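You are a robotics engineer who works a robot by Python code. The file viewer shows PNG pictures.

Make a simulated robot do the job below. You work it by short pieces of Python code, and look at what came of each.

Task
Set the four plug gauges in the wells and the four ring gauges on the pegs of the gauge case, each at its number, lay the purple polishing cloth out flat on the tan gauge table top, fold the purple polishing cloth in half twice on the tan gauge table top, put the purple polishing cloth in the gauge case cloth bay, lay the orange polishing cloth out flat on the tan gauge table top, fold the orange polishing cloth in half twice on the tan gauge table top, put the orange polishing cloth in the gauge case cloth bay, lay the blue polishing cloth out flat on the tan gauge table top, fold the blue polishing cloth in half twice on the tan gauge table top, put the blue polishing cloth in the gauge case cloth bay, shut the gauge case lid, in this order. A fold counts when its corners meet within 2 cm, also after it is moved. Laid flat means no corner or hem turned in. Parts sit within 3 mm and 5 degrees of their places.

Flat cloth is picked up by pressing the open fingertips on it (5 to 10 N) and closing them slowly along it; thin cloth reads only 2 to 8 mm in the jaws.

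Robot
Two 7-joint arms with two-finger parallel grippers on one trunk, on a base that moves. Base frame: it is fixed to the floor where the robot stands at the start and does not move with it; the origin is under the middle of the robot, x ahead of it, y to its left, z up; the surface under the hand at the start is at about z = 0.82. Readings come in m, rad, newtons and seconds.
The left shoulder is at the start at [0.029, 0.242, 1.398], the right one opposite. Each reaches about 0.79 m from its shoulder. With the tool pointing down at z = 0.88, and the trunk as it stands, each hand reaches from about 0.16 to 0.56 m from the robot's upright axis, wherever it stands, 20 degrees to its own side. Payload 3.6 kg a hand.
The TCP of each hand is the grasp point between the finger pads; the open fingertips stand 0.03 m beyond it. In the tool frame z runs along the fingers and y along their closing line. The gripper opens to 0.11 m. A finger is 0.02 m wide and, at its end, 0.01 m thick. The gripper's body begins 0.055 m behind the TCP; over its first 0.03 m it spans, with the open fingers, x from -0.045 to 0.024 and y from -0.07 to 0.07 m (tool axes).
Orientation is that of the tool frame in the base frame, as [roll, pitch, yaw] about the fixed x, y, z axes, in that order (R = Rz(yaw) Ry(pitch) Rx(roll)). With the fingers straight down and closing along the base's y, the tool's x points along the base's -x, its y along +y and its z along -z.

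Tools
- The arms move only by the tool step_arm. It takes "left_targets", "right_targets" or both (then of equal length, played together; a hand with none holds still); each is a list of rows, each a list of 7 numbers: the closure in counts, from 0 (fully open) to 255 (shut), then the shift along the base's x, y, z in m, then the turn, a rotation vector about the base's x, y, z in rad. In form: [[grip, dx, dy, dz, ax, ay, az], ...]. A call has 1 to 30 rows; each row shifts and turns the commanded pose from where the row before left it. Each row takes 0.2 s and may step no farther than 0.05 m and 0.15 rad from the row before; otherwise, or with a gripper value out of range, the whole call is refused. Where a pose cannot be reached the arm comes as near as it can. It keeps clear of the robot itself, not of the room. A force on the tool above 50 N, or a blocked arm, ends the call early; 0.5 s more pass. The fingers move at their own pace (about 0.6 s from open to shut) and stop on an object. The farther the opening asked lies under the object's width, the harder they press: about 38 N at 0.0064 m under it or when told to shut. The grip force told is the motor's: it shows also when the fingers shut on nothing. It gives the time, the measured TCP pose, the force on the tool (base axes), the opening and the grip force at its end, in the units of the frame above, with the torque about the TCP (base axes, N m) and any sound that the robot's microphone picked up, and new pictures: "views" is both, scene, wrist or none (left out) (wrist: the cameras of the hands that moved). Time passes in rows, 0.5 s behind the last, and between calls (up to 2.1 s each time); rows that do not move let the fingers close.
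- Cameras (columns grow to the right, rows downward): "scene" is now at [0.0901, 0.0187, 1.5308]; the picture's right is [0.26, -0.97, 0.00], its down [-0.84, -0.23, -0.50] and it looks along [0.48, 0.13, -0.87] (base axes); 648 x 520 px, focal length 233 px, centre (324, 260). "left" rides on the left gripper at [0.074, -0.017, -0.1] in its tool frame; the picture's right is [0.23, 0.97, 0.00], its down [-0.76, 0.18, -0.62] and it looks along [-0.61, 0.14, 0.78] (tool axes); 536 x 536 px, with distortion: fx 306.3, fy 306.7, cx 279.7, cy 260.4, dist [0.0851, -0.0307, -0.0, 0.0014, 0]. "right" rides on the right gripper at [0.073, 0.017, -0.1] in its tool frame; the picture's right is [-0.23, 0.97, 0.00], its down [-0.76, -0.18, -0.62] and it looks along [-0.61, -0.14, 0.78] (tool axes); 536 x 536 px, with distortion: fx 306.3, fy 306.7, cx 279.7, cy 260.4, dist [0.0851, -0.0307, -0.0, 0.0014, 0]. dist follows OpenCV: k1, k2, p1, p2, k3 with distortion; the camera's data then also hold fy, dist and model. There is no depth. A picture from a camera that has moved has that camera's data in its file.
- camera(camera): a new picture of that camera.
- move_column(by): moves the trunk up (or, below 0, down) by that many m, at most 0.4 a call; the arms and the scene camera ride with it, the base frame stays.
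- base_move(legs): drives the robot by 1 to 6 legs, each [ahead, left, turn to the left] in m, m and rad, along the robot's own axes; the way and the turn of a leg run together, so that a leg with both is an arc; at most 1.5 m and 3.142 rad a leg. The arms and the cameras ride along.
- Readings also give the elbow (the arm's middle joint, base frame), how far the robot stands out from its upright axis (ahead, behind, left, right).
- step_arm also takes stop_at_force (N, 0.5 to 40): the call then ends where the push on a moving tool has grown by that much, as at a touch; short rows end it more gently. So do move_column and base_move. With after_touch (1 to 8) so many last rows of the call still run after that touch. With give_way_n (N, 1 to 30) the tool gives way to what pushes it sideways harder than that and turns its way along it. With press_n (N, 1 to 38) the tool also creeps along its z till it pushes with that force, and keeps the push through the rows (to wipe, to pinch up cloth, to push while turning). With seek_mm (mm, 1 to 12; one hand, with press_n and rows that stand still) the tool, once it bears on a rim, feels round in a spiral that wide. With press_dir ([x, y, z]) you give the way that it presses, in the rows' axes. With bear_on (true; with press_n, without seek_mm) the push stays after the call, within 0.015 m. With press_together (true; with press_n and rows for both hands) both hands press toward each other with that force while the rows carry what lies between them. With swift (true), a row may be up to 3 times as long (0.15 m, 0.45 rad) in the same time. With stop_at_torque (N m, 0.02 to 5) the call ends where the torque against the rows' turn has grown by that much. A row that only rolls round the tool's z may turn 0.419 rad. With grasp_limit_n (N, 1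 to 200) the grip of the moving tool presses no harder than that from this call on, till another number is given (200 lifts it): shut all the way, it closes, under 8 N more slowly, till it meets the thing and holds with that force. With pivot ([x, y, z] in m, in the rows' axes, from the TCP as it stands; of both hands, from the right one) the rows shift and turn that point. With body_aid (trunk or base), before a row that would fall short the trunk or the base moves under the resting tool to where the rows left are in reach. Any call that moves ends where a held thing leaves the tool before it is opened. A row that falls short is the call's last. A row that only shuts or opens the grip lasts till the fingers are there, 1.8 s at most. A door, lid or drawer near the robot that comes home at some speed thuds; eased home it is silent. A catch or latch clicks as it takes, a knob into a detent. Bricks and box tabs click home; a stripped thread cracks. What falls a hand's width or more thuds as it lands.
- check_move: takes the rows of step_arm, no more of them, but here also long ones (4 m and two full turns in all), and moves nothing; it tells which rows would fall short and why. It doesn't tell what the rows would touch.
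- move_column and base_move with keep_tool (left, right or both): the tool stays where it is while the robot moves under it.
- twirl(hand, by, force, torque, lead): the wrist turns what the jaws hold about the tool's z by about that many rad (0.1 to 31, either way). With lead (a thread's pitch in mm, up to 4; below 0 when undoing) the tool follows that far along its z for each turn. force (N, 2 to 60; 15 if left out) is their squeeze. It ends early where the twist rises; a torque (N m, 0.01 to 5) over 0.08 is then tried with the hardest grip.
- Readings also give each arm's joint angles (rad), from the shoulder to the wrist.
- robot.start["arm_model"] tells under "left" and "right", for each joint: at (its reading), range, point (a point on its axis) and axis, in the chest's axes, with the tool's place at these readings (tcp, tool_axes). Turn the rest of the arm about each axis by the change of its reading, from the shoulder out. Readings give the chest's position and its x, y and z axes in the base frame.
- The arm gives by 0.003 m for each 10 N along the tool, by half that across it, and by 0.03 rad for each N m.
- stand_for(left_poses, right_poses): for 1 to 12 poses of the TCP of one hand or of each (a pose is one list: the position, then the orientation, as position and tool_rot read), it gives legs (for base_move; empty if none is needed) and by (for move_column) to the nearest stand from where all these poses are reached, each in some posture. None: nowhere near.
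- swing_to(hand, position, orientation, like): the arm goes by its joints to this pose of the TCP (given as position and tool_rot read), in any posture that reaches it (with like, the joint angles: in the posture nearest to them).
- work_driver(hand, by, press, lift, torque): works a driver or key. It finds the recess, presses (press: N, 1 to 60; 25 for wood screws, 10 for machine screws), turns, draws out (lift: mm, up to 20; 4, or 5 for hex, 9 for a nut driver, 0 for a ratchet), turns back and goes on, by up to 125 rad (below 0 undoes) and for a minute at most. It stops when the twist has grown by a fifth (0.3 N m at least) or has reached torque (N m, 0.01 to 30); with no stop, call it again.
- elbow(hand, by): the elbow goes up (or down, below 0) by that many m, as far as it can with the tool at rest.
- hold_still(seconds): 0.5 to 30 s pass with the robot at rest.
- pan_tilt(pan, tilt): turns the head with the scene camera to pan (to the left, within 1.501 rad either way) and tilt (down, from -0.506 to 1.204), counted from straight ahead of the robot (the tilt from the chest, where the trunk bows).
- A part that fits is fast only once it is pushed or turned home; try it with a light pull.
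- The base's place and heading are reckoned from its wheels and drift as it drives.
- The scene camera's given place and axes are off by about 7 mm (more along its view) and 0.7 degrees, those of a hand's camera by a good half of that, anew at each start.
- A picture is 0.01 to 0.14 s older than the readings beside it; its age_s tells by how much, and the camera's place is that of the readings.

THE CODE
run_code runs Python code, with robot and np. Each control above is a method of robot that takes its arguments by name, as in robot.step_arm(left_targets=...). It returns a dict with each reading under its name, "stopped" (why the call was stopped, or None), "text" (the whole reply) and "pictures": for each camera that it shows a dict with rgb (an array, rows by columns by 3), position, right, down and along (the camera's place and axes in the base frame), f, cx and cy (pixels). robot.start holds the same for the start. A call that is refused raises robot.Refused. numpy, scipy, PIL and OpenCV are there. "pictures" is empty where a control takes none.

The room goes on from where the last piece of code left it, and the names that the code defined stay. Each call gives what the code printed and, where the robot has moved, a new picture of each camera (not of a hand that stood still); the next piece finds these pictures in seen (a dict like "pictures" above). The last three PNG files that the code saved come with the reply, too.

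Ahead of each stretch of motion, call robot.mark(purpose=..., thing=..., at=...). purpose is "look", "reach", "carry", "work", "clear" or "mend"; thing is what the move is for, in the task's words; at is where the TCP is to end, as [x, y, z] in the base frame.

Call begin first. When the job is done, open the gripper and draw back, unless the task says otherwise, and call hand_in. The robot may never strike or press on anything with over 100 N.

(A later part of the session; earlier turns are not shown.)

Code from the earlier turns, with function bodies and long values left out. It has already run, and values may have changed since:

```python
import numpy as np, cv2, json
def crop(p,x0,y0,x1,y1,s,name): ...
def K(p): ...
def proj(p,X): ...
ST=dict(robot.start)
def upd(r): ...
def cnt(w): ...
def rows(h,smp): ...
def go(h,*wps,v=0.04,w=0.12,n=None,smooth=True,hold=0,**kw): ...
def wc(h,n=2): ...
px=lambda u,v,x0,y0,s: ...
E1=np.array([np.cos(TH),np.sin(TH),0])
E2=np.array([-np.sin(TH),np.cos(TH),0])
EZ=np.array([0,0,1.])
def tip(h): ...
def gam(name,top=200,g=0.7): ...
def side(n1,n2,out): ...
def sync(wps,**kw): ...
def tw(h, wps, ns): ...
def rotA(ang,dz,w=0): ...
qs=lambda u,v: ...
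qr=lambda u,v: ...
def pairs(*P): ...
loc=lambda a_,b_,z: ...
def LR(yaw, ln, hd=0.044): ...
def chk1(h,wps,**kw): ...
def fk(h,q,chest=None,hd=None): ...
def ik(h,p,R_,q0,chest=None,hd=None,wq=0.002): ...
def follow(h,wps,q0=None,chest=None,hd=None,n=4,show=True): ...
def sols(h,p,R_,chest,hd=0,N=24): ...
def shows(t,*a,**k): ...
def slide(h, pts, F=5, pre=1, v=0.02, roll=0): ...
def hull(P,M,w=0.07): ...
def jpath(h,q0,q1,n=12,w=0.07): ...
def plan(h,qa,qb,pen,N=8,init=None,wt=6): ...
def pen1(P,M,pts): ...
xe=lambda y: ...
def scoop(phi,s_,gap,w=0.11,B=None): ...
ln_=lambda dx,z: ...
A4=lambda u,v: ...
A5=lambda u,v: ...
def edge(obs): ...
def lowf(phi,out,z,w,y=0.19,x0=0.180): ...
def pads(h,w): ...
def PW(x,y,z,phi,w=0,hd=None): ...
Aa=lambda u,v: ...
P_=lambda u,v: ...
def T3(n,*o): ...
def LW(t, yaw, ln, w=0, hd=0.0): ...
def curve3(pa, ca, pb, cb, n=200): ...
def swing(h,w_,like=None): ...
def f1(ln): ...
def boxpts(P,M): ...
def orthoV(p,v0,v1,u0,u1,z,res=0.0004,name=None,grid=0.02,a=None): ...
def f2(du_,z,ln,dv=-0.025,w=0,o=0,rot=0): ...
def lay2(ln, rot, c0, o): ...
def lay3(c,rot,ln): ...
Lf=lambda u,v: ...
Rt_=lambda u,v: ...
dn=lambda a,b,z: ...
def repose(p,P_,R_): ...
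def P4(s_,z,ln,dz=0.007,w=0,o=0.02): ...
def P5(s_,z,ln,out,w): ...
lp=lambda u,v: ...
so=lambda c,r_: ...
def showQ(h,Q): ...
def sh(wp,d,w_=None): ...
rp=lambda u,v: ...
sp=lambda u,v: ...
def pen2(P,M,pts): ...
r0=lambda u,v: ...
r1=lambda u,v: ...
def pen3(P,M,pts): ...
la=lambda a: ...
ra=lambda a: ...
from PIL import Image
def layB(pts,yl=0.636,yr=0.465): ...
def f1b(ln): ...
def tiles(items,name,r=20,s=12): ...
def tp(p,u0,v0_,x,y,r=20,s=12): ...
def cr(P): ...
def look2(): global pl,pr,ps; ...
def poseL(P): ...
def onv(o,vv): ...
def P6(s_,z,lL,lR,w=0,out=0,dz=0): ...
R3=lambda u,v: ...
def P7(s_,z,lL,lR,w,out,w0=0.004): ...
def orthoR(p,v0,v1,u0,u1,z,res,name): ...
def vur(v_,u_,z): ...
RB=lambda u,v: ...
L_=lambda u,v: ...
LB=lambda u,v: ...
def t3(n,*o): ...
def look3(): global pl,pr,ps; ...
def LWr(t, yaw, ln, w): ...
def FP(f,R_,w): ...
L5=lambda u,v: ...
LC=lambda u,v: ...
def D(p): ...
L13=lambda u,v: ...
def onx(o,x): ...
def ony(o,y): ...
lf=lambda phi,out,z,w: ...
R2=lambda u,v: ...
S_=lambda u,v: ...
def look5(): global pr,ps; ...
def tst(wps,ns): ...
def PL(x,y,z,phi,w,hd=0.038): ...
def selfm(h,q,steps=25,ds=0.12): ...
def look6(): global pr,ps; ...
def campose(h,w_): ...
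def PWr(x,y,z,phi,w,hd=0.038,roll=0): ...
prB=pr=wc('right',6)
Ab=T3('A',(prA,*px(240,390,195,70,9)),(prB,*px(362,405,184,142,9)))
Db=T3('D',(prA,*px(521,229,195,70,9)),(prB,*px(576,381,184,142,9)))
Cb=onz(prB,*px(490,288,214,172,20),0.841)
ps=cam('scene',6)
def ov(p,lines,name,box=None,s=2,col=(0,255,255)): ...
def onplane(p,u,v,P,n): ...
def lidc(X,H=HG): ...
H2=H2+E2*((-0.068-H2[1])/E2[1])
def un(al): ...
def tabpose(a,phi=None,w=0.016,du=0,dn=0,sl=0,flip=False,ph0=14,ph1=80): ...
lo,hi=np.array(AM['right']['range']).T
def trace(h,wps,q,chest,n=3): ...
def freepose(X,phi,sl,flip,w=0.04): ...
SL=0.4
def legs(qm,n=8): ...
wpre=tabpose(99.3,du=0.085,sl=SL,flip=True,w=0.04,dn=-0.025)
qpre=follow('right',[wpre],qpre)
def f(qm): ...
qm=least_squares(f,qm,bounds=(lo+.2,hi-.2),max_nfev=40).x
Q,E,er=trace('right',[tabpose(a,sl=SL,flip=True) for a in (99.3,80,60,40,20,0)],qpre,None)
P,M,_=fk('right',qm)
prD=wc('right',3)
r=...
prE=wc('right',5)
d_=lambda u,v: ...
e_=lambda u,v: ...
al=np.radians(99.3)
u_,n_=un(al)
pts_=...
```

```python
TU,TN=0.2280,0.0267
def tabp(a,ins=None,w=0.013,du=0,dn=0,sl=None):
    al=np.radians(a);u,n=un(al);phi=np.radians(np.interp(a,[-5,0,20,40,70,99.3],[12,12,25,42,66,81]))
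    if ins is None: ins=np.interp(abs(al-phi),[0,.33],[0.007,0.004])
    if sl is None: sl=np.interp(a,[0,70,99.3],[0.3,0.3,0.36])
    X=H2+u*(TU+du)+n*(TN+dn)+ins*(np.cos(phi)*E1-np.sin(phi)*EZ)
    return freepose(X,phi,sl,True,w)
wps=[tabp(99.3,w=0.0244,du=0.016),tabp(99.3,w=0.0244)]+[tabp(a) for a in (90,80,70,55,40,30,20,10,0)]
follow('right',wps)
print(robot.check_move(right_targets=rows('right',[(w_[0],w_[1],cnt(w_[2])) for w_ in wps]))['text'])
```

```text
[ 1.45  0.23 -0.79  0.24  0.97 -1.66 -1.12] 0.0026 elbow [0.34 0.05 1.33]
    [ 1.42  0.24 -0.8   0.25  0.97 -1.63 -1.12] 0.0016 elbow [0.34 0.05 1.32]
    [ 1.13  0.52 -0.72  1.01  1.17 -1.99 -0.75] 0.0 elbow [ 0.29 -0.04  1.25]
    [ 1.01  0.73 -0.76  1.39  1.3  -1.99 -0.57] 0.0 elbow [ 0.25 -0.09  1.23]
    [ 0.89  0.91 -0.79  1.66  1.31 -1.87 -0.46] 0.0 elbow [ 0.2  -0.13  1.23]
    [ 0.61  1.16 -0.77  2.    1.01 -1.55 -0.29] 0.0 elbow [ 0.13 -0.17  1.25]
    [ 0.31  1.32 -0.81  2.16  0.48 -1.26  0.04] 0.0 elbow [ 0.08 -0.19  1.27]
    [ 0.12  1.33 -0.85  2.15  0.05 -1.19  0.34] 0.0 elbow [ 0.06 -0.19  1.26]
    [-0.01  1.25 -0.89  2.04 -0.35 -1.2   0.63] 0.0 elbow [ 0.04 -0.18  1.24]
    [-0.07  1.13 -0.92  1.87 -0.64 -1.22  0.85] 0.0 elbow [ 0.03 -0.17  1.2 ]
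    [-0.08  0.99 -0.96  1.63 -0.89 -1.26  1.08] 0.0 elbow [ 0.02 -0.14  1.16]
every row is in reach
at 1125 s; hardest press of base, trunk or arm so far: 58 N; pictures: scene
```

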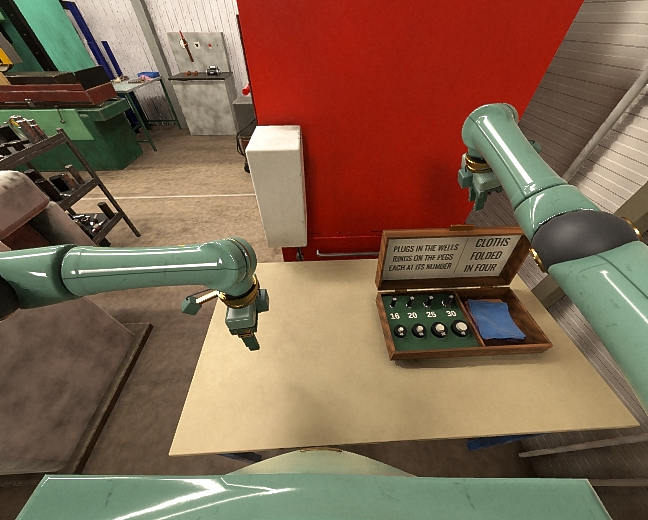

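```python
H2=H2+E2*0.008
w1=tabp(99.3,w=0.0244,du=0.016)
robot.mark(purpose='reach',thing='gauge case lid',at=list(map(float,tabp(99.3)[0])))
r=upd(robot.move_column(by=-0.04));print(r['stopped'],tip('right'),ST['chest position'])
follow('right',[w1,tabp(99.3)])
r=go('right',w1,v=0.015,w=0.08,stop_at_force=4)
print(tip('right'),lidc(tip('right'),H2))
def tabwire(a,H=None):
    u,n=un(np.radians(a));H=H2-E2*0.008
    B=lambda uu,nn,e:H+u*uu+n*nn+E2*e
    L_=[[B(.2135,.0232,e),B(.2325,.0232,e),B(.2325,.0302,e),B(.2135,.0302,e),B(.2135,.0232,e)] for e in(-.034,.034)]
    L_+=[[B(uu,nn,e) for e in np.linspace(-.034,.034,6)] for uu in(.2135,.2325) for nn in(.0232,.0302)]
    L_+=[[B(.2135,nn,e) for e in np.linspace(-.12,.12,12)] for nn in(.002,.046)]
    return L_
def look7(a):
    global pr,ps
    pr=wc('right',3);ov(pr,tabwire(a),'/tmp/a.png',(180,60,380,330),4)
    crop(pr,180,60,380,330,4,'/tmp/b.png');gam('/tmp/b.png',200,.7);side('/tmp/a.png','/tmp/b.png','/tmp/c.png')
look7(99.3)
```

```text
None [ 0.6522 -0.0654  1.1291] [0.0195, 0.347, 1.3153]
    [ 1.39  0.25 -0.44  0.5   0.79 -1.96 -1.01] 0.0 elbow [0.34 0.04 1.27]
    [ 1.35  0.26 -0.45  0.55  0.8  -1.96 -1.  ] 0.0 elbow [0.34 0.04 1.26]
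t 1128.1
 left p [0.3675, 0.4977, 1.0123] rot [3.141, 0.006, 1.707] F [-0.2, 0.2, -0.1] w 0.0801 gf 0.0 elbow [0.29 0.77 1.26] q [ 1.4  0.7 -1.7  2.1  1.8 -1.7  0.5]
 right p [0.6577, -0.0475, 1.1301] rot [-2.967, -0.354, -1.593] F [-0.3, -0.3, 0.4] w 0.0244 gf 0.1 elbow [0.34 0.04 1.26] q [ 1.4  0.2 -0.4  0.5  0.8 -2.  -1. ]
 >> right joints allow a turn about the tool's z of: [4.189, -2.094]
[ 0.6627 -0.0579  1.1024] [ 0.2387  0.0284 -0.0008]
at 1128 s; hardest press of base, trunk or arm so far: 58 N; pictures: scene, right, left, c.png
```

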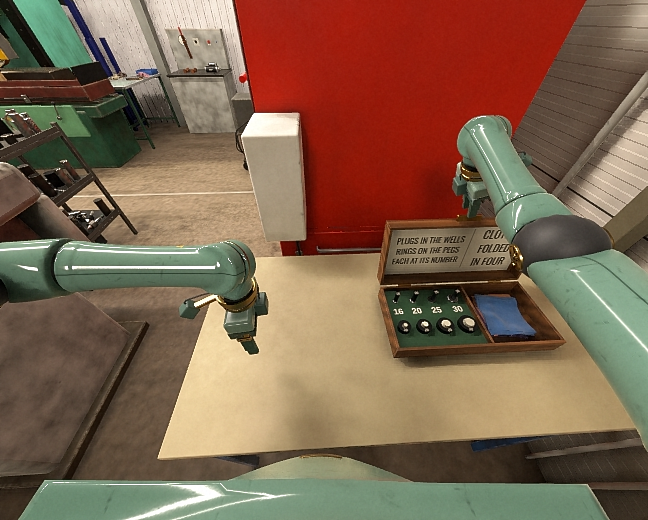

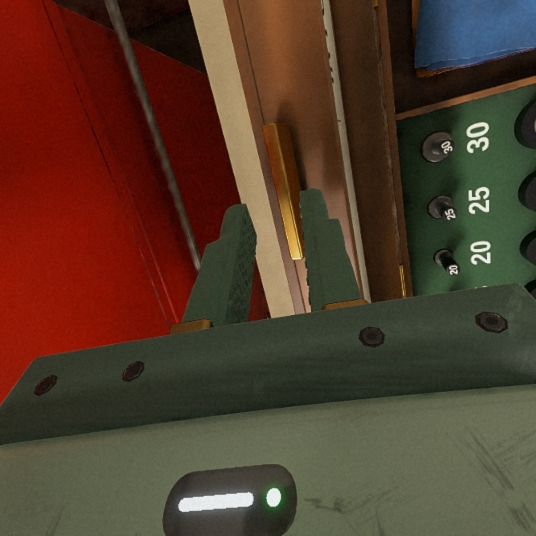

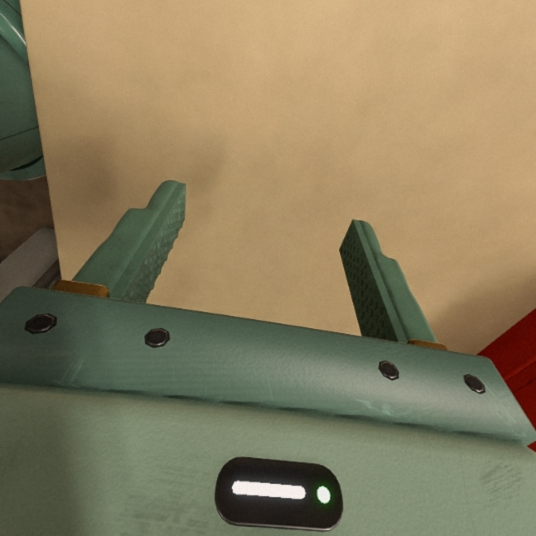

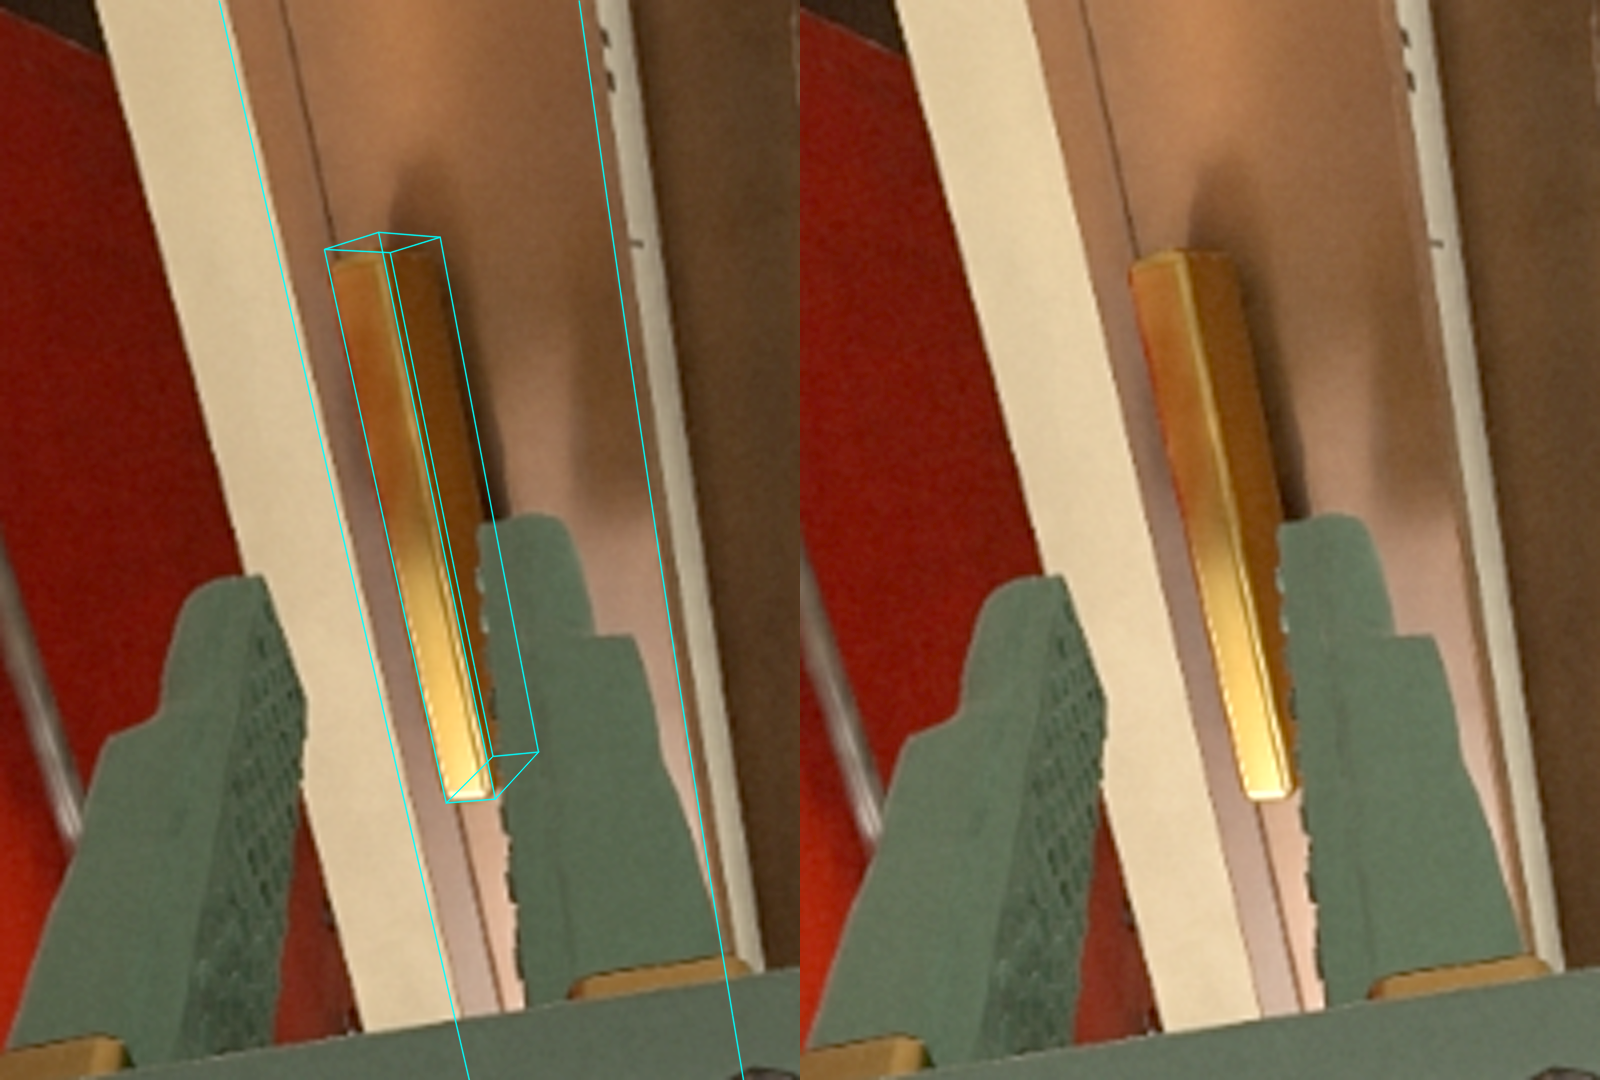

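```python
robot.mark(purpose='reach',thing='gauge case lid',at=list(map(float,tabp(99.3)[0])))
r=go('right',tabp(99.3,w=0.018,du=0.003),tabp(99.3,w=0.013,du=-0.001),v=0.005,hold=2,stop_at_force=3)
print(lidc(tip('right'),H2),r['right_width'])
look7(99.3)
```

```text
t 1129.6
 left p [0.3675, 0.4978, 1.0123] rot [3.141, 0.006, 1.707] F [-0.1, 0.2, 0.0] w 0.0801 gf 0.0 elbow [0.29 0.77 1.26] q [ 1.4  0.7 -1.7  2.1  1.8 -1.7  0.5]
 right p [0.6548, -0.0461, 1.1154] rot [-2.974, -0.356, -1.581] F [-0.1, -0.4, 0.2] w 0.0146 gf 0.2 elbow [0.34 0.03 1.25] q [ 1.3  0.3 -0.4  0.6  0.8 -2.  -1. ]
 >> right joints allow a turn about the tool's z of: [4.189, -2.094]
[0.2237 0.0279 0.0008] 0.0146
at 1130 s; hardest press of base, trunk or arm so far: 58 N; pictures: scene, right, c.png
```

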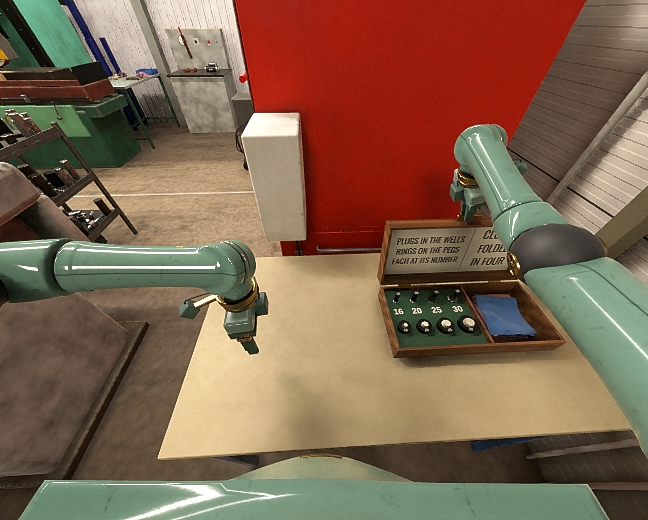

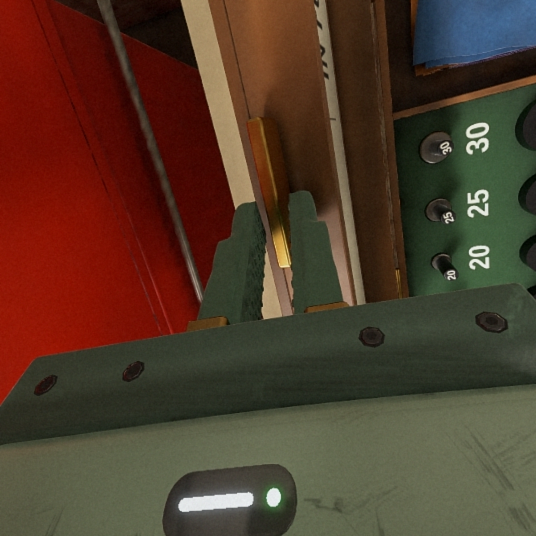

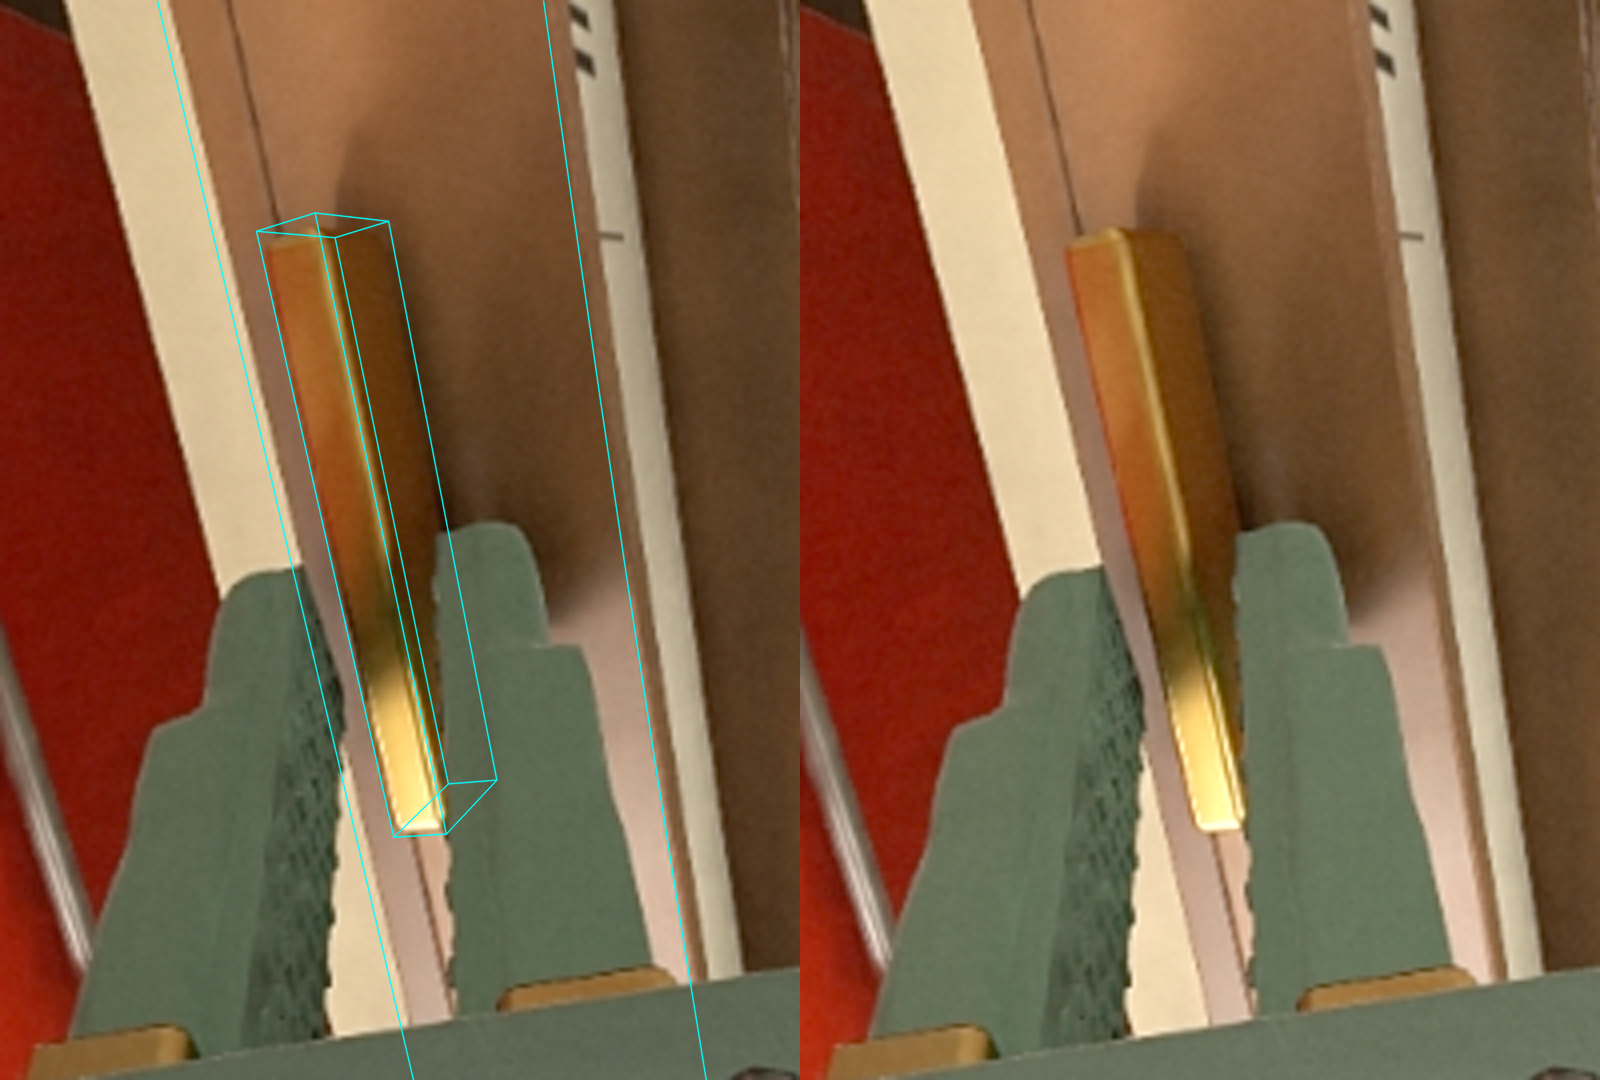

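```python
robot.mark(purpose='work',thing='gauge case lid',at=list(map(float,tabp(0)[0])))
wps=[tabp(a,du=-0.0025) for a in (98.5,96,92,88,84,80,76)]
r=sync({'right':tw('right',wps,[1,1,2,2,2,2,2])},stop_at_force=6)
def angle():
    d=tip('right')-H2;return np.degrees(np.arctan2(d[2],-d@E1)-np.arctan2(TN,0.222)),np.hypot(d[2],d@E1)
print(angle(),r['right_width'])
look7(76.8)
```

```text
t 1134.0
 left p [0.3675, 0.4978, 1.0123] rot [3.141, 0.006, 1.707] F [-0.2, 0.0, -0.2] w 0.0801 gf 0.1 elbow [0.29 0.77 1.26] q [ 1.4  0.7 -1.7  2.1  1.8 -1.7  0.5]
 right p [0.5589, -0.053, 1.1181] rot [-2.763, -0.295, -1.646] F [0.0, -0.3, 0.3] w 0.0120 gf 0.6 elbow [ 0.26 -0.    1.12] q [ 0.8  0.3 -0.1  1.6  1.  -2.5 -0.7]
 >> right joints allow a turn about the tool's z of: [4.887, -2.443]
(np.float64(76.19516396075049), np.float64(0.22166374208214515)) 0.012
at 1134 s; hardest press of base, trunk or arm so far: 58 N; pictures: scene, right, c.png
```

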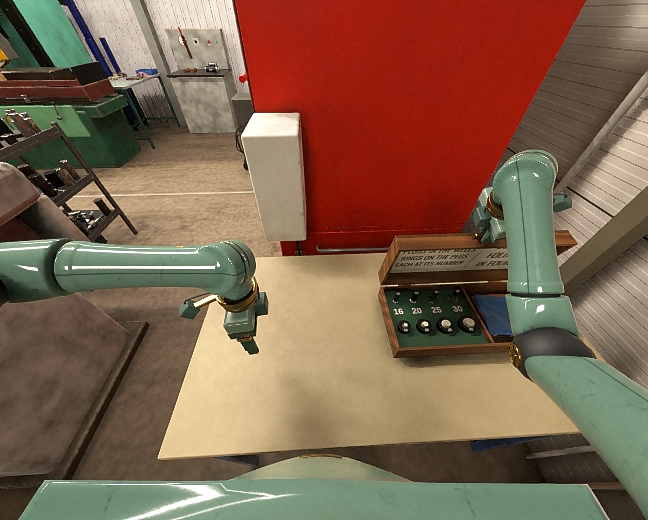

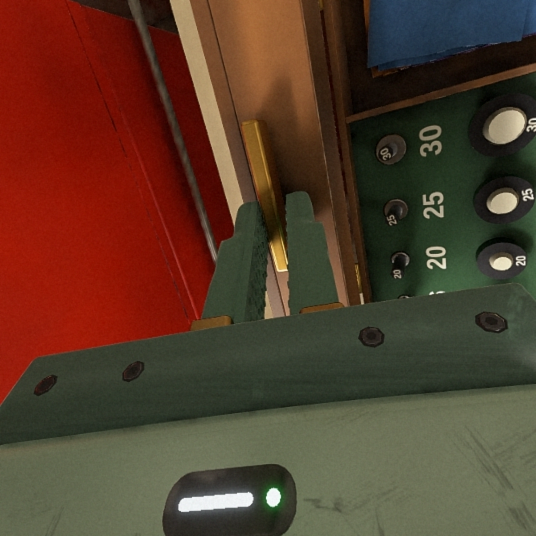

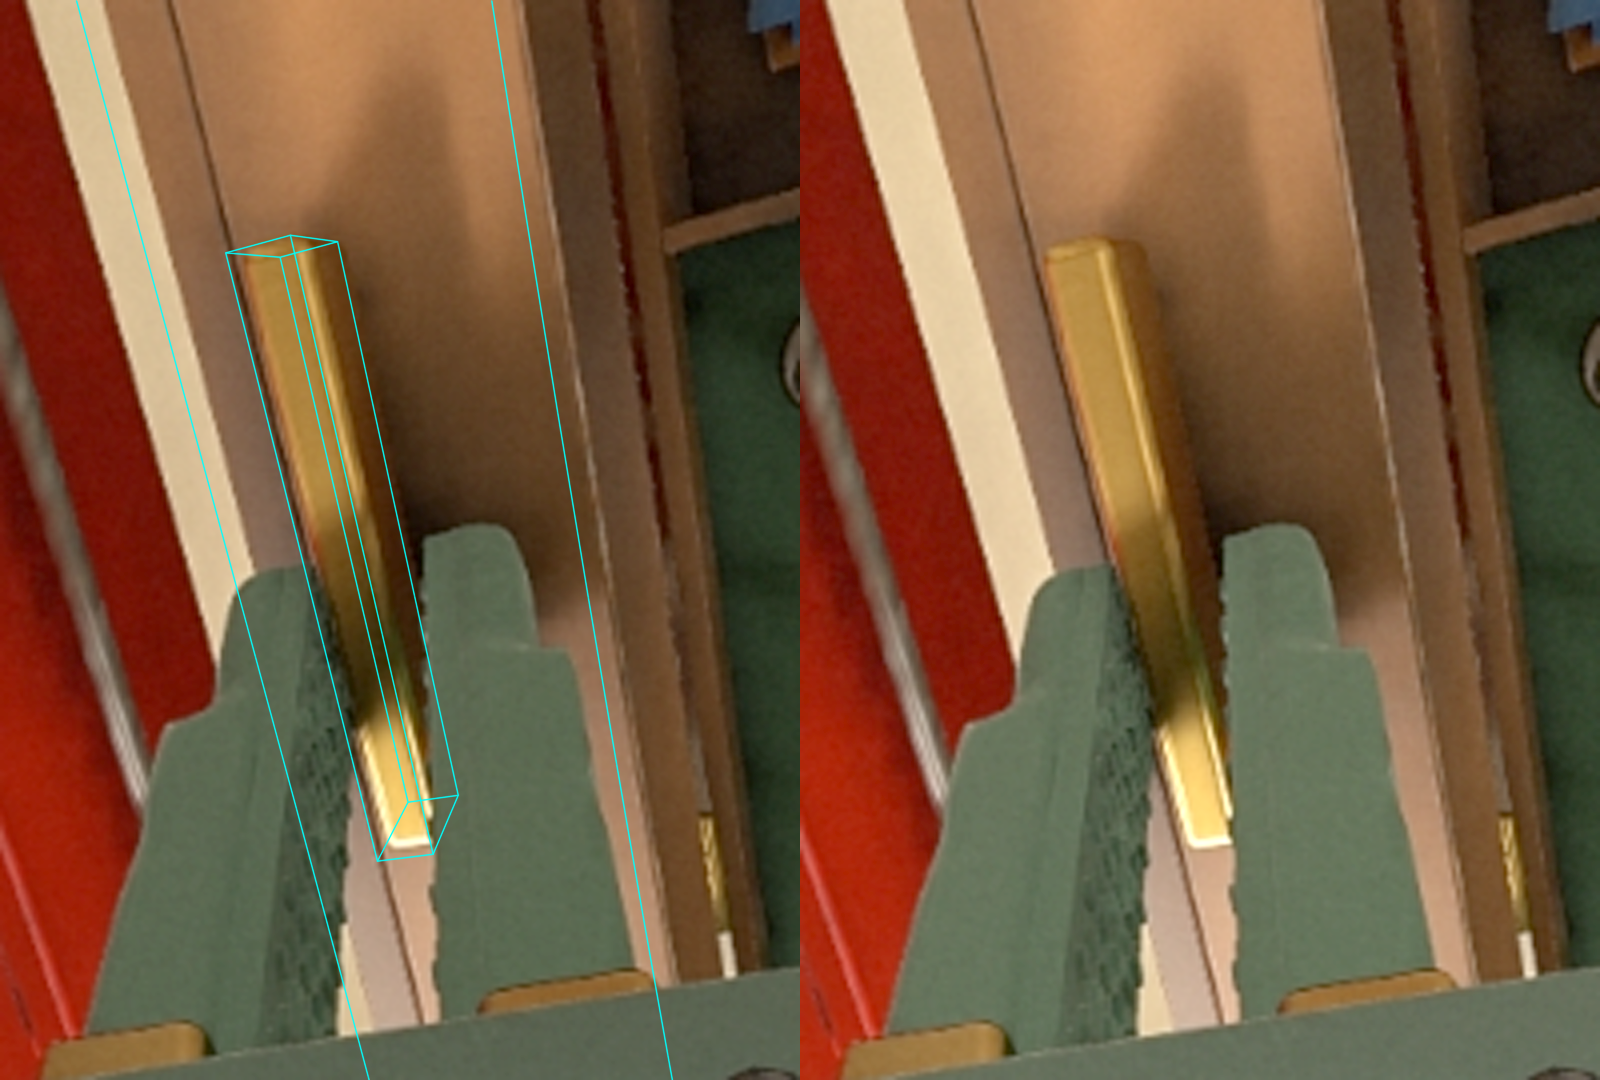

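```python
for slE in (0.3,0.0,-0.2,0.55):
    wps=[tabp(a,du=-0.002,sl=np.interp(a,[15,76],[slE,0.31])) for a in (65,55,45,35,25,15,7,0)]
    print(slE);follow('right',wps)
    print(robot.check_move(right_targets=rows('right',[(w_[0],w_[1],cnt(w_[2])) for w_ in wps]))['text'])
```

```text
0.3
    [ 0.69  0.84 -0.43  1.86  1.29 -2.13 -0.4 ] 0.0 elbow [ 0.19 -0.12  1.15]
    [ 0.47  1.03 -0.42  2.08  1.12 -1.83 -0.34] 0.0 elbow [ 0.13 -0.16  1.17]
    [ 0.17  1.17 -0.35  2.23  0.83 -1.55 -0.23] 0.0 elbow [ 0.08 -0.18  1.19]
    [-0.15  1.23 -0.28  2.29  0.43 -1.31 -0.04] 0.0 elbow [ 0.04 -0.19  1.2 ]
    [-0.38  1.17 -0.26  2.25 -0.04 -1.15  0.16] 0.0 elbow [ 0.01 -0.18  1.19]
    [-0.45  1.07 -0.33  2.13 -0.47 -1.05  0.38] 0.0 elbow [-0.02 -0.16  1.16]
    [-0.43  0.98 -0.42  1.99 -0.76 -1.02  0.6 ] 0.0 elbow [-0.03 -0.15  1.14]
    [-0.38  0.91 -0.5   1.83 -1.   -1.03  0.81] 0.0 elbow [-0.03 -0.13  1.12]
every row is in reach
0.0
    [ 0.67  0.84 -0.38  1.85  1.32 -2.1  -0.45] 0.0 elbow [ 0.18 -0.12  1.15]
    [ 0.39  1.02 -0.28  2.06  1.18 -1.74 -0.48] 0.0 elbow [ 0.12 -0.16  1.16]
    [-0.03  1.08 -0.04  2.2   0.95 -1.38 -0.53] 0.0 elbow [ 0.05 -0.17  1.17]
    [-0.39  0.95  0.18  2.24  0.69 -1.04 -0.68] 0.0 elbow [-0.01 -0.15  1.14]
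    [-0.56  0.77  0.25  2.18  0.49 -0.65 -0.92] 0.0 elbow [-0.07 -0.12  1.12]
    [-0.63  0.67  0.22  2.04  0.38 -0.24 -1.14] 0.0 elbow [-0.09 -0.09  1.11]
    [-0.61  0.59  0.17  1.89  0.28  0.02 -1.26] 0.0 elbow [-0.1  -0.07  1.1 ]
    [-0.56  0.54  0.12  1.74  0.18  0.25 -1.34] 0.0 elbow [-0.09 -0.06  1.08]
every row is in reach
-0.2
    [ 0.66  0.84 -0.35  1.85  1.34 -2.08 -0.49] 0.0 elbow [ 0.18 -0.12  1.15]
    [ 0.34  1.   -0.19  2.04  1.24 -1.7  -0.57] 0.0 elbow [ 0.11 -0.15  1.16]
    [-0.09  0.98  0.11  2.16  1.08 -1.36 -0.75] 0.0 elbow [ 0.04 -0.16  1.14]
    [-0.38  0.82  0.32  2.18  1.   -1.01 -1.07] 0.0 elbow [-0.02 -0.13  1.12]
    [-0.54  0.71  0.37  2.09  1.1  -0.62 -1.53] 0.0 elbow [-0.07 -0.11  1.11]
    [-0.55  0.56  0.38  1.92  1.71 -0.53 -2.35] 0.0001 elbow [-0.09 -0.07  1.09]
    [-0.3   0.09  0.69  1.78  1.81 -1.09 -2.59] 0.0001 elbow [-0.05  0.06  1.02]
    [-0.06 -0.12  1.    1.63  1.85 -1.48 -2.72] 0.0001 elbow [0.02 0.12 1.  ]
every row is in reach
0.55
    [ 0.71  0.83 -0.47  1.87  1.27 -2.16 -0.36] 0.0 elbow [ 0.19 -0.12  1.16]
    [ 0.55  1.02 -0.54  2.08  1.09 -1.93 -0.22] 0.0 elbow [ 0.14 -0.15  1.17]
    [ 0.34  1.14 -0.56  2.23  0.8  -1.75 -0.06] 0.0 elbow [ 0.1  -0.17  1.18]
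    [ 0.14  1.18 -0.6   2.28  0.44 -1.65  0.15] 0.0 elbow [ 0.07 -0.18  1.18]
    [-0.01  1.14 -0.67  2.24  0.07 -1.61  0.36] 0.0 elbow [ 0.05 -0.17  1.17]
    [-0.09  1.05 -0.74  2.12 -0.23 -1.6   0.55] 0.0 elbow [ 0.03 -0.16  1.14]
    [-0.12  0.98 -0.79  1.98 -0.43 -1.56  0.71] 0.0 elbow [ 0.02 -0.14  1.12]
    [-0.12  0.91 -0.83  1.83 -0.59 -1.54  0.85] 0.0 elbow [ 0.02 -0.13  1.11]
every row is in reach
at 1134 s; hardest press of base, trunk or arm so far: 58 N; pictures: scene
```

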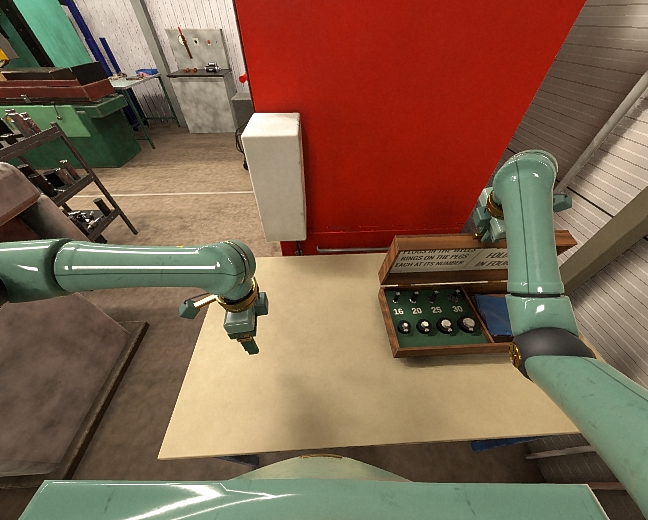

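```python
robot.mark(purpose='work',thing='gauge case lid',at=list(map(float,tabp(0)[0])))
As=[74,70,65,60,55,50,45,41,39]
wps=[tabp(a,du=-0.002,sl=np.interp(a,[50,76],[0.35,0.31]),w=0.012) for a in As]
r=sync({'right':tw('right',wps,[1]*len(As))},stop_at_force=8)
print(angle(),r['right_width'])
look7(38.5)
```

```text
t 1140.8
 left p [0.3673, 0.4977, 1.0124] rot [3.141, 0.006, 1.707] F [0.0, 0.4, 0.0] w 0.0801 gf 0.0 elbow [0.29 0.77 1.26] q [ 1.4  0.7 -1.7  2.1  1.8 -1.7  0.5]
 right p [0.4206, -0.0576, 1.0486] rot [-2.259, -0.227, -1.796] F [-0.4, -0.3, -0.1] w 0.0120 gf 0.4 elbow [ 0.03 -0.06  1.05] q [-0.1  0.5  0.1  2.3  0.6 -1.6 -0.8]
 >> right joints allow a turn about the tool's z of: [1.396, -3.142]
(np.float64(38.987481087781035), np.float64(0.2211151182860523)) 0.012
at 1141 s; hardest press of base, trunk or arm so far: 58 N; pictures: scene, right, c.png
```

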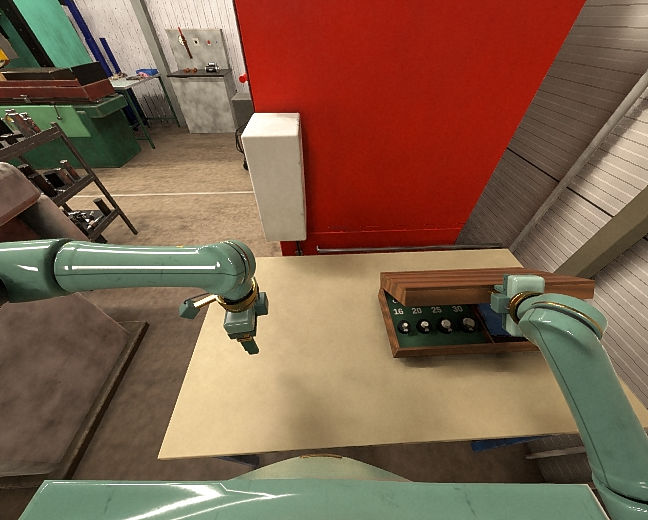

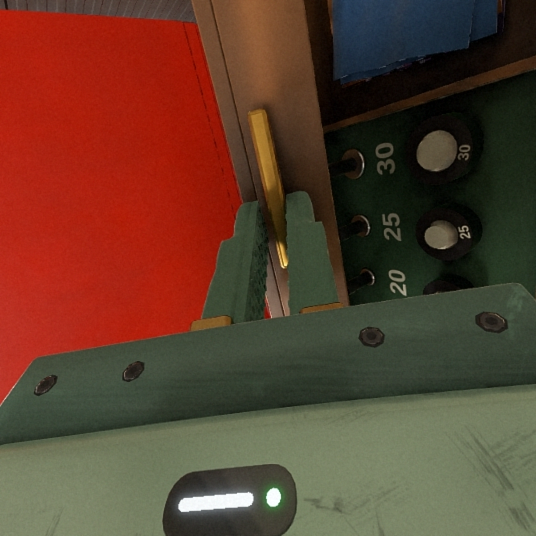

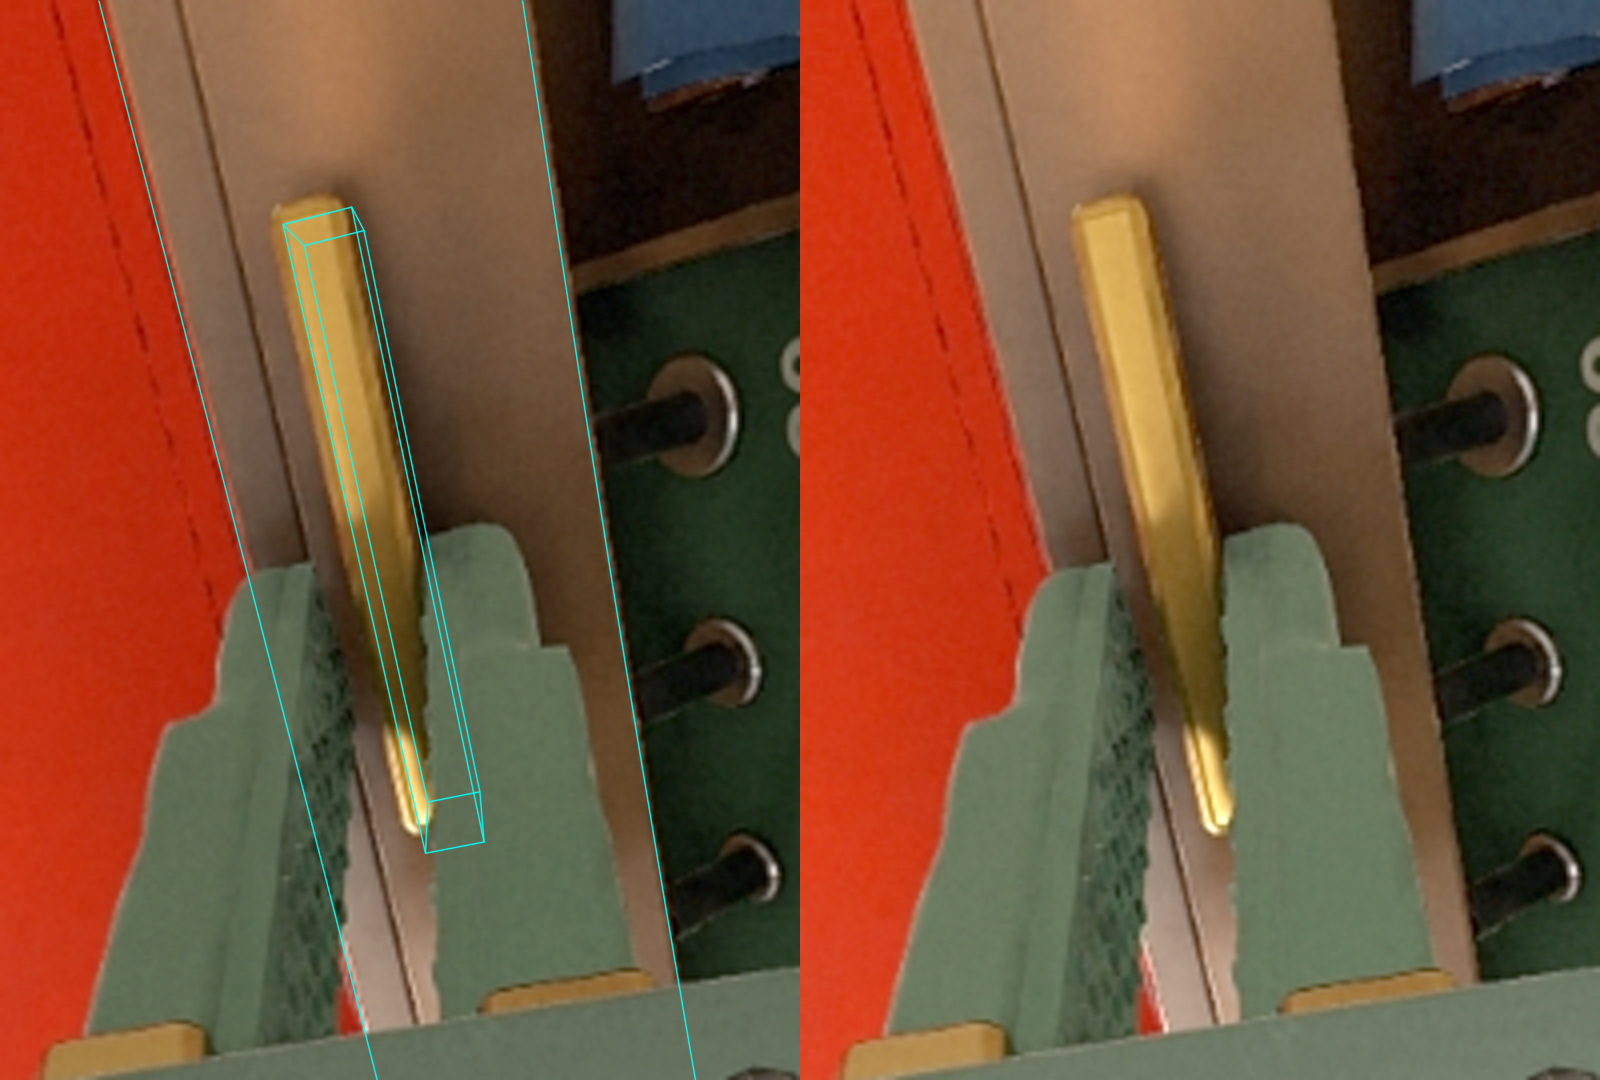

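```python
pr=wc('right',10)
print(proj(pr,[Ab,Db,Cb]))
crop(pr,420,0,520,70,10,'/tmp/a.png');gam('/tmp/a.png',120,.7)
for slE in (0.35,0.5):
    wps=[tabp(a,du=-0.002,sl=np.interp(a,[15,39],[slE,0.35])) for a in (30,22,15,7,0)]
    print(slE);follow('right',wps)
    print(robot.check_move(right_targets=rows('right',[(w_[0],w_[1],cnt(w_[2])) for w_ in wps]))['text'])
print(ST['right_joint angles'])
```

```text
[[496.2086  24.1653]
 [467.297   40.6846]
 [476.4719  29.9171]]
0.35
    [-0.31  0.5   0.15  2.28  0.3  -1.22 -0.8 ] 0.0 elbow [-0.03 -0.05  1.05]
    [-0.44  0.41  0.16  2.22  0.03 -0.87 -0.81] 0.0 elbow [-0.07 -0.02  1.05]
    [-0.49  0.3   0.19  2.13 -0.17 -0.59 -0.83] 0.0 elbow [-0.09  0.01  1.05]
    [-0.5   0.16  0.24  1.99 -0.38 -0.27 -0.87] 0.0 elbow [-0.1   0.05  1.04]
    [-0.45  0.02  0.33  1.84 -0.53  0.02 -0.95] 0.0 elbow [-0.09  0.09  1.03]
every row is in reach
0.5
    [-0.29  0.47  0.11  2.28  0.22 -1.27 -0.75] 0.0 elbow [-0.03 -0.04  1.04]
    [-0.4   0.37  0.1   2.22 -0.13 -0.98 -0.68] 0.0 elbow [-0.06 -0.01  1.04]
    [-0.45  0.25  0.1   2.13 -0.44 -0.76 -0.58] 0.0 elbow [-0.08  0.02  1.04]
    [-0.47  0.13  0.16  1.99 -0.81 -0.47 -0.41] 0.0 elbow [-0.09  0.06  1.03]
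    [-0.45  0.09  0.17  1.84 -1.41 -0.36  0.15] 0.0001 elbow [-0.09  0.07  1.03]
every row is in reach
[-0.091, 0.531, 0.122, 2.279, 0.567, -1.604, -0.777]
at 1141 s; hardest press of base, trunk or arm so far: 58 N; pictures: scene, a.png
```

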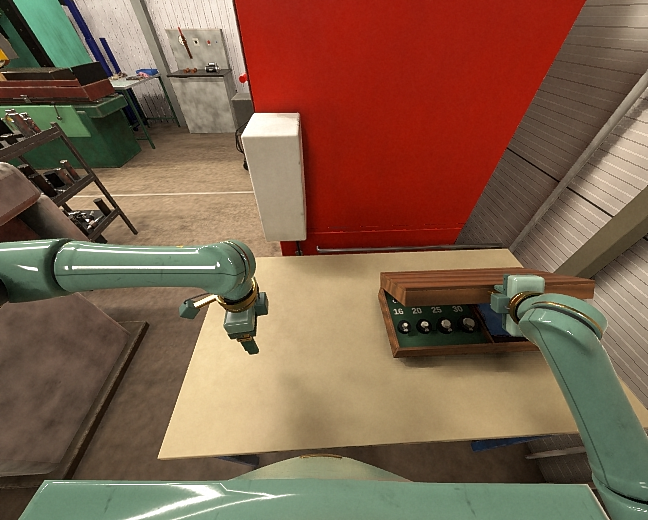

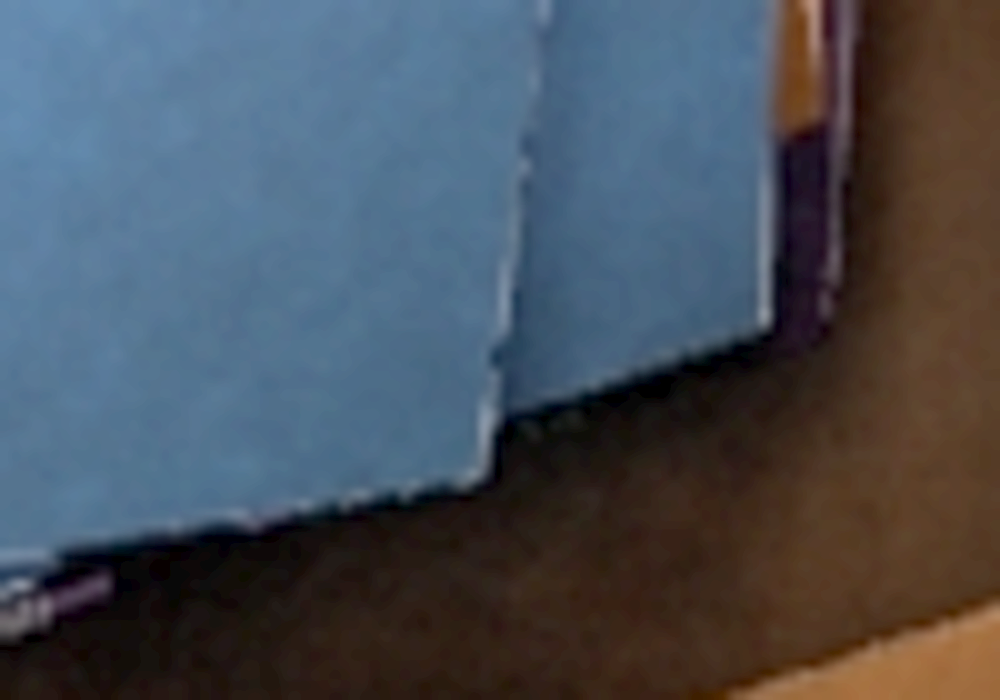

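```python
def tabq(a,w=0.012,du=None,dn=0):
    al=np.radians(a);u,n=un(al);phi=np.radians(np.interp(a,[0,20,39],[17,27,41.2]))
    ins=np.interp(abs(al-phi),[0,.33],[0.007,0.004]);sl=np.interp(a,[12,39],[0.5,0.35])
    if du is None: du=np.interp(a,[10,39],[-0.0005,-0.002])
    X=H2+u*(TU+du)+n*(TN+dn)+ins*(np.cos(phi)*E1-np.sin(phi)*EZ)
    return freepose(X,phi,sl,True,w)
As=[37,33,28,23,18,14,10,7,5,3.5,2.5,1.8,1.2,0.7,0.2,-0.3,-0.8,-1.3,-1.8,-2.3]
wps=[tabq(a) for a in As]
follow('right',wps[2::3])
robot.mark(purpose='work',thing='gauge case lid',at=list(map(float,tabq(0)[0])))
r=sync({'right':tw('right',wps,[1]*len(As))},stop_at_force=5)
print(angle(),r['right_width'],tip('right'))
print(r['text'])
look7(0)
```

```text
[-0.32  0.46  0.11  2.28  0.17 -1.23 -0.74] 0.0 elbow [-0.04 -0.04  1.04]
    [-0.45  0.28  0.1   2.14 -0.37 -0.8  -0.61] 0.0 elbow [-0.08  0.02  1.04]
    [-0.47  0.16  0.14  2.   -0.72 -0.53 -0.46] 0.0 elbow [-0.09  0.05  1.03]
    [-0.47  0.12  0.16  1.94 -0.89 -0.44 -0.34] 0.0 elbow [-0.09  0.06  1.03]
    [-0.47  0.12  0.15  1.9  -1.   -0.43 -0.23] 0.0 elbow [-0.09  0.06  1.03]
    [-0.47  0.14  0.13  1.88 -1.06 -0.44 -0.15] 0.0 elbow [-0.09  0.06  1.03]
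t 1148.9
 left p [0.367, 0.4978, 1.0124] rot [3.14, 0.006, 1.707] F [0.1, 0.1, -0.2] w 0.0801 gf 0.0 elbow [0.29 0.77 1.26] q [ 1.4  0.7 -1.7  2.1  1.8 -1.7  0.5]
 right p [0.3467, -0.0563, 0.9047] rot [-1.829, -0.138, -2.0] F [-1.4, -0.7, 1.1] w 0.0125 gf 2.1 elbow [-0.09  0.1   1.03] q [-0.4  0.   0.2  1.9 -1.  -0.3 -0.4]
 >> right joints allow a turn about the tool's z of: [0.524, -4.712]
 >> stopped in row 18 (right hand): the force on the tool changed by as much as was asked; the commanded pose now lies on the row's line, as far along as the tool got
(np.float64(-0.29790996451382035), np.float64(0.2251319560745249)) 0.0125 [ 0.3726 -0.0693  0.8971]
t: 1148.9
left_position: [0.367, 0.4978, 1.0124]
left_tool_rot: [3.14, 0.006, 1.707]
left_ft_force: [0.1, 0.1, -0.2]
left_torque: [0.02, 0.0, 0.0]
left_width: 0.0801
left_finger_force: 0.0
left_joint angles: [1.438, 0.719, -1.74, 2.072, 1.798, -1.653, 0.459]
left_elbow: [0.2901, 0.771, 1.2629]
right_position: [0.3467, -0.0563, 0.9047]
right_tool_rot: [-1.829, -0.138, -2.0]
right_ft_force: [-1.4, -0.7, 1.1]
right_torque: [0.11, -0.01, 0.1]
right_width: 0.0125
right_finger_force: 2.1
right_joint angles: [-0.445, 0.005, 0.25, 1.894, -0.956, -0.272, -0.449]
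right_elbow: [-0.0879, 0.0968, 1.0291]
right joints allow a turn about the tool's z of: [0.524, -4.712]
trunk travel left (down, up): [-0.43, 0.333]
robot x, y, heading: [-0.0026, 0.3444, -0.007]
stands out: [0.42, 0.3, 0.49, 0.44]
chest position: [0.0191, 0.3467, 1.317]
chest axes: [[0.9984, -0.0057, -0.0563], [0.0057, 1.0, 0.0], [0.0563, -0.0003, 0.9984]]
head pan, tilt: [0.0, 0.801]
hardest press of base, trunk or arm so far: 58 N
stops so far: 4, the hardest at 73 N
stopped in row 18 (right hand): the force on the tool changed by as much as was asked; the commanded pose now lies on the row's line, as far along as the tool got
at 1149 s; hardest press of base, trunk or arm so far: 58 N; pictures: scene, right, c.png
```

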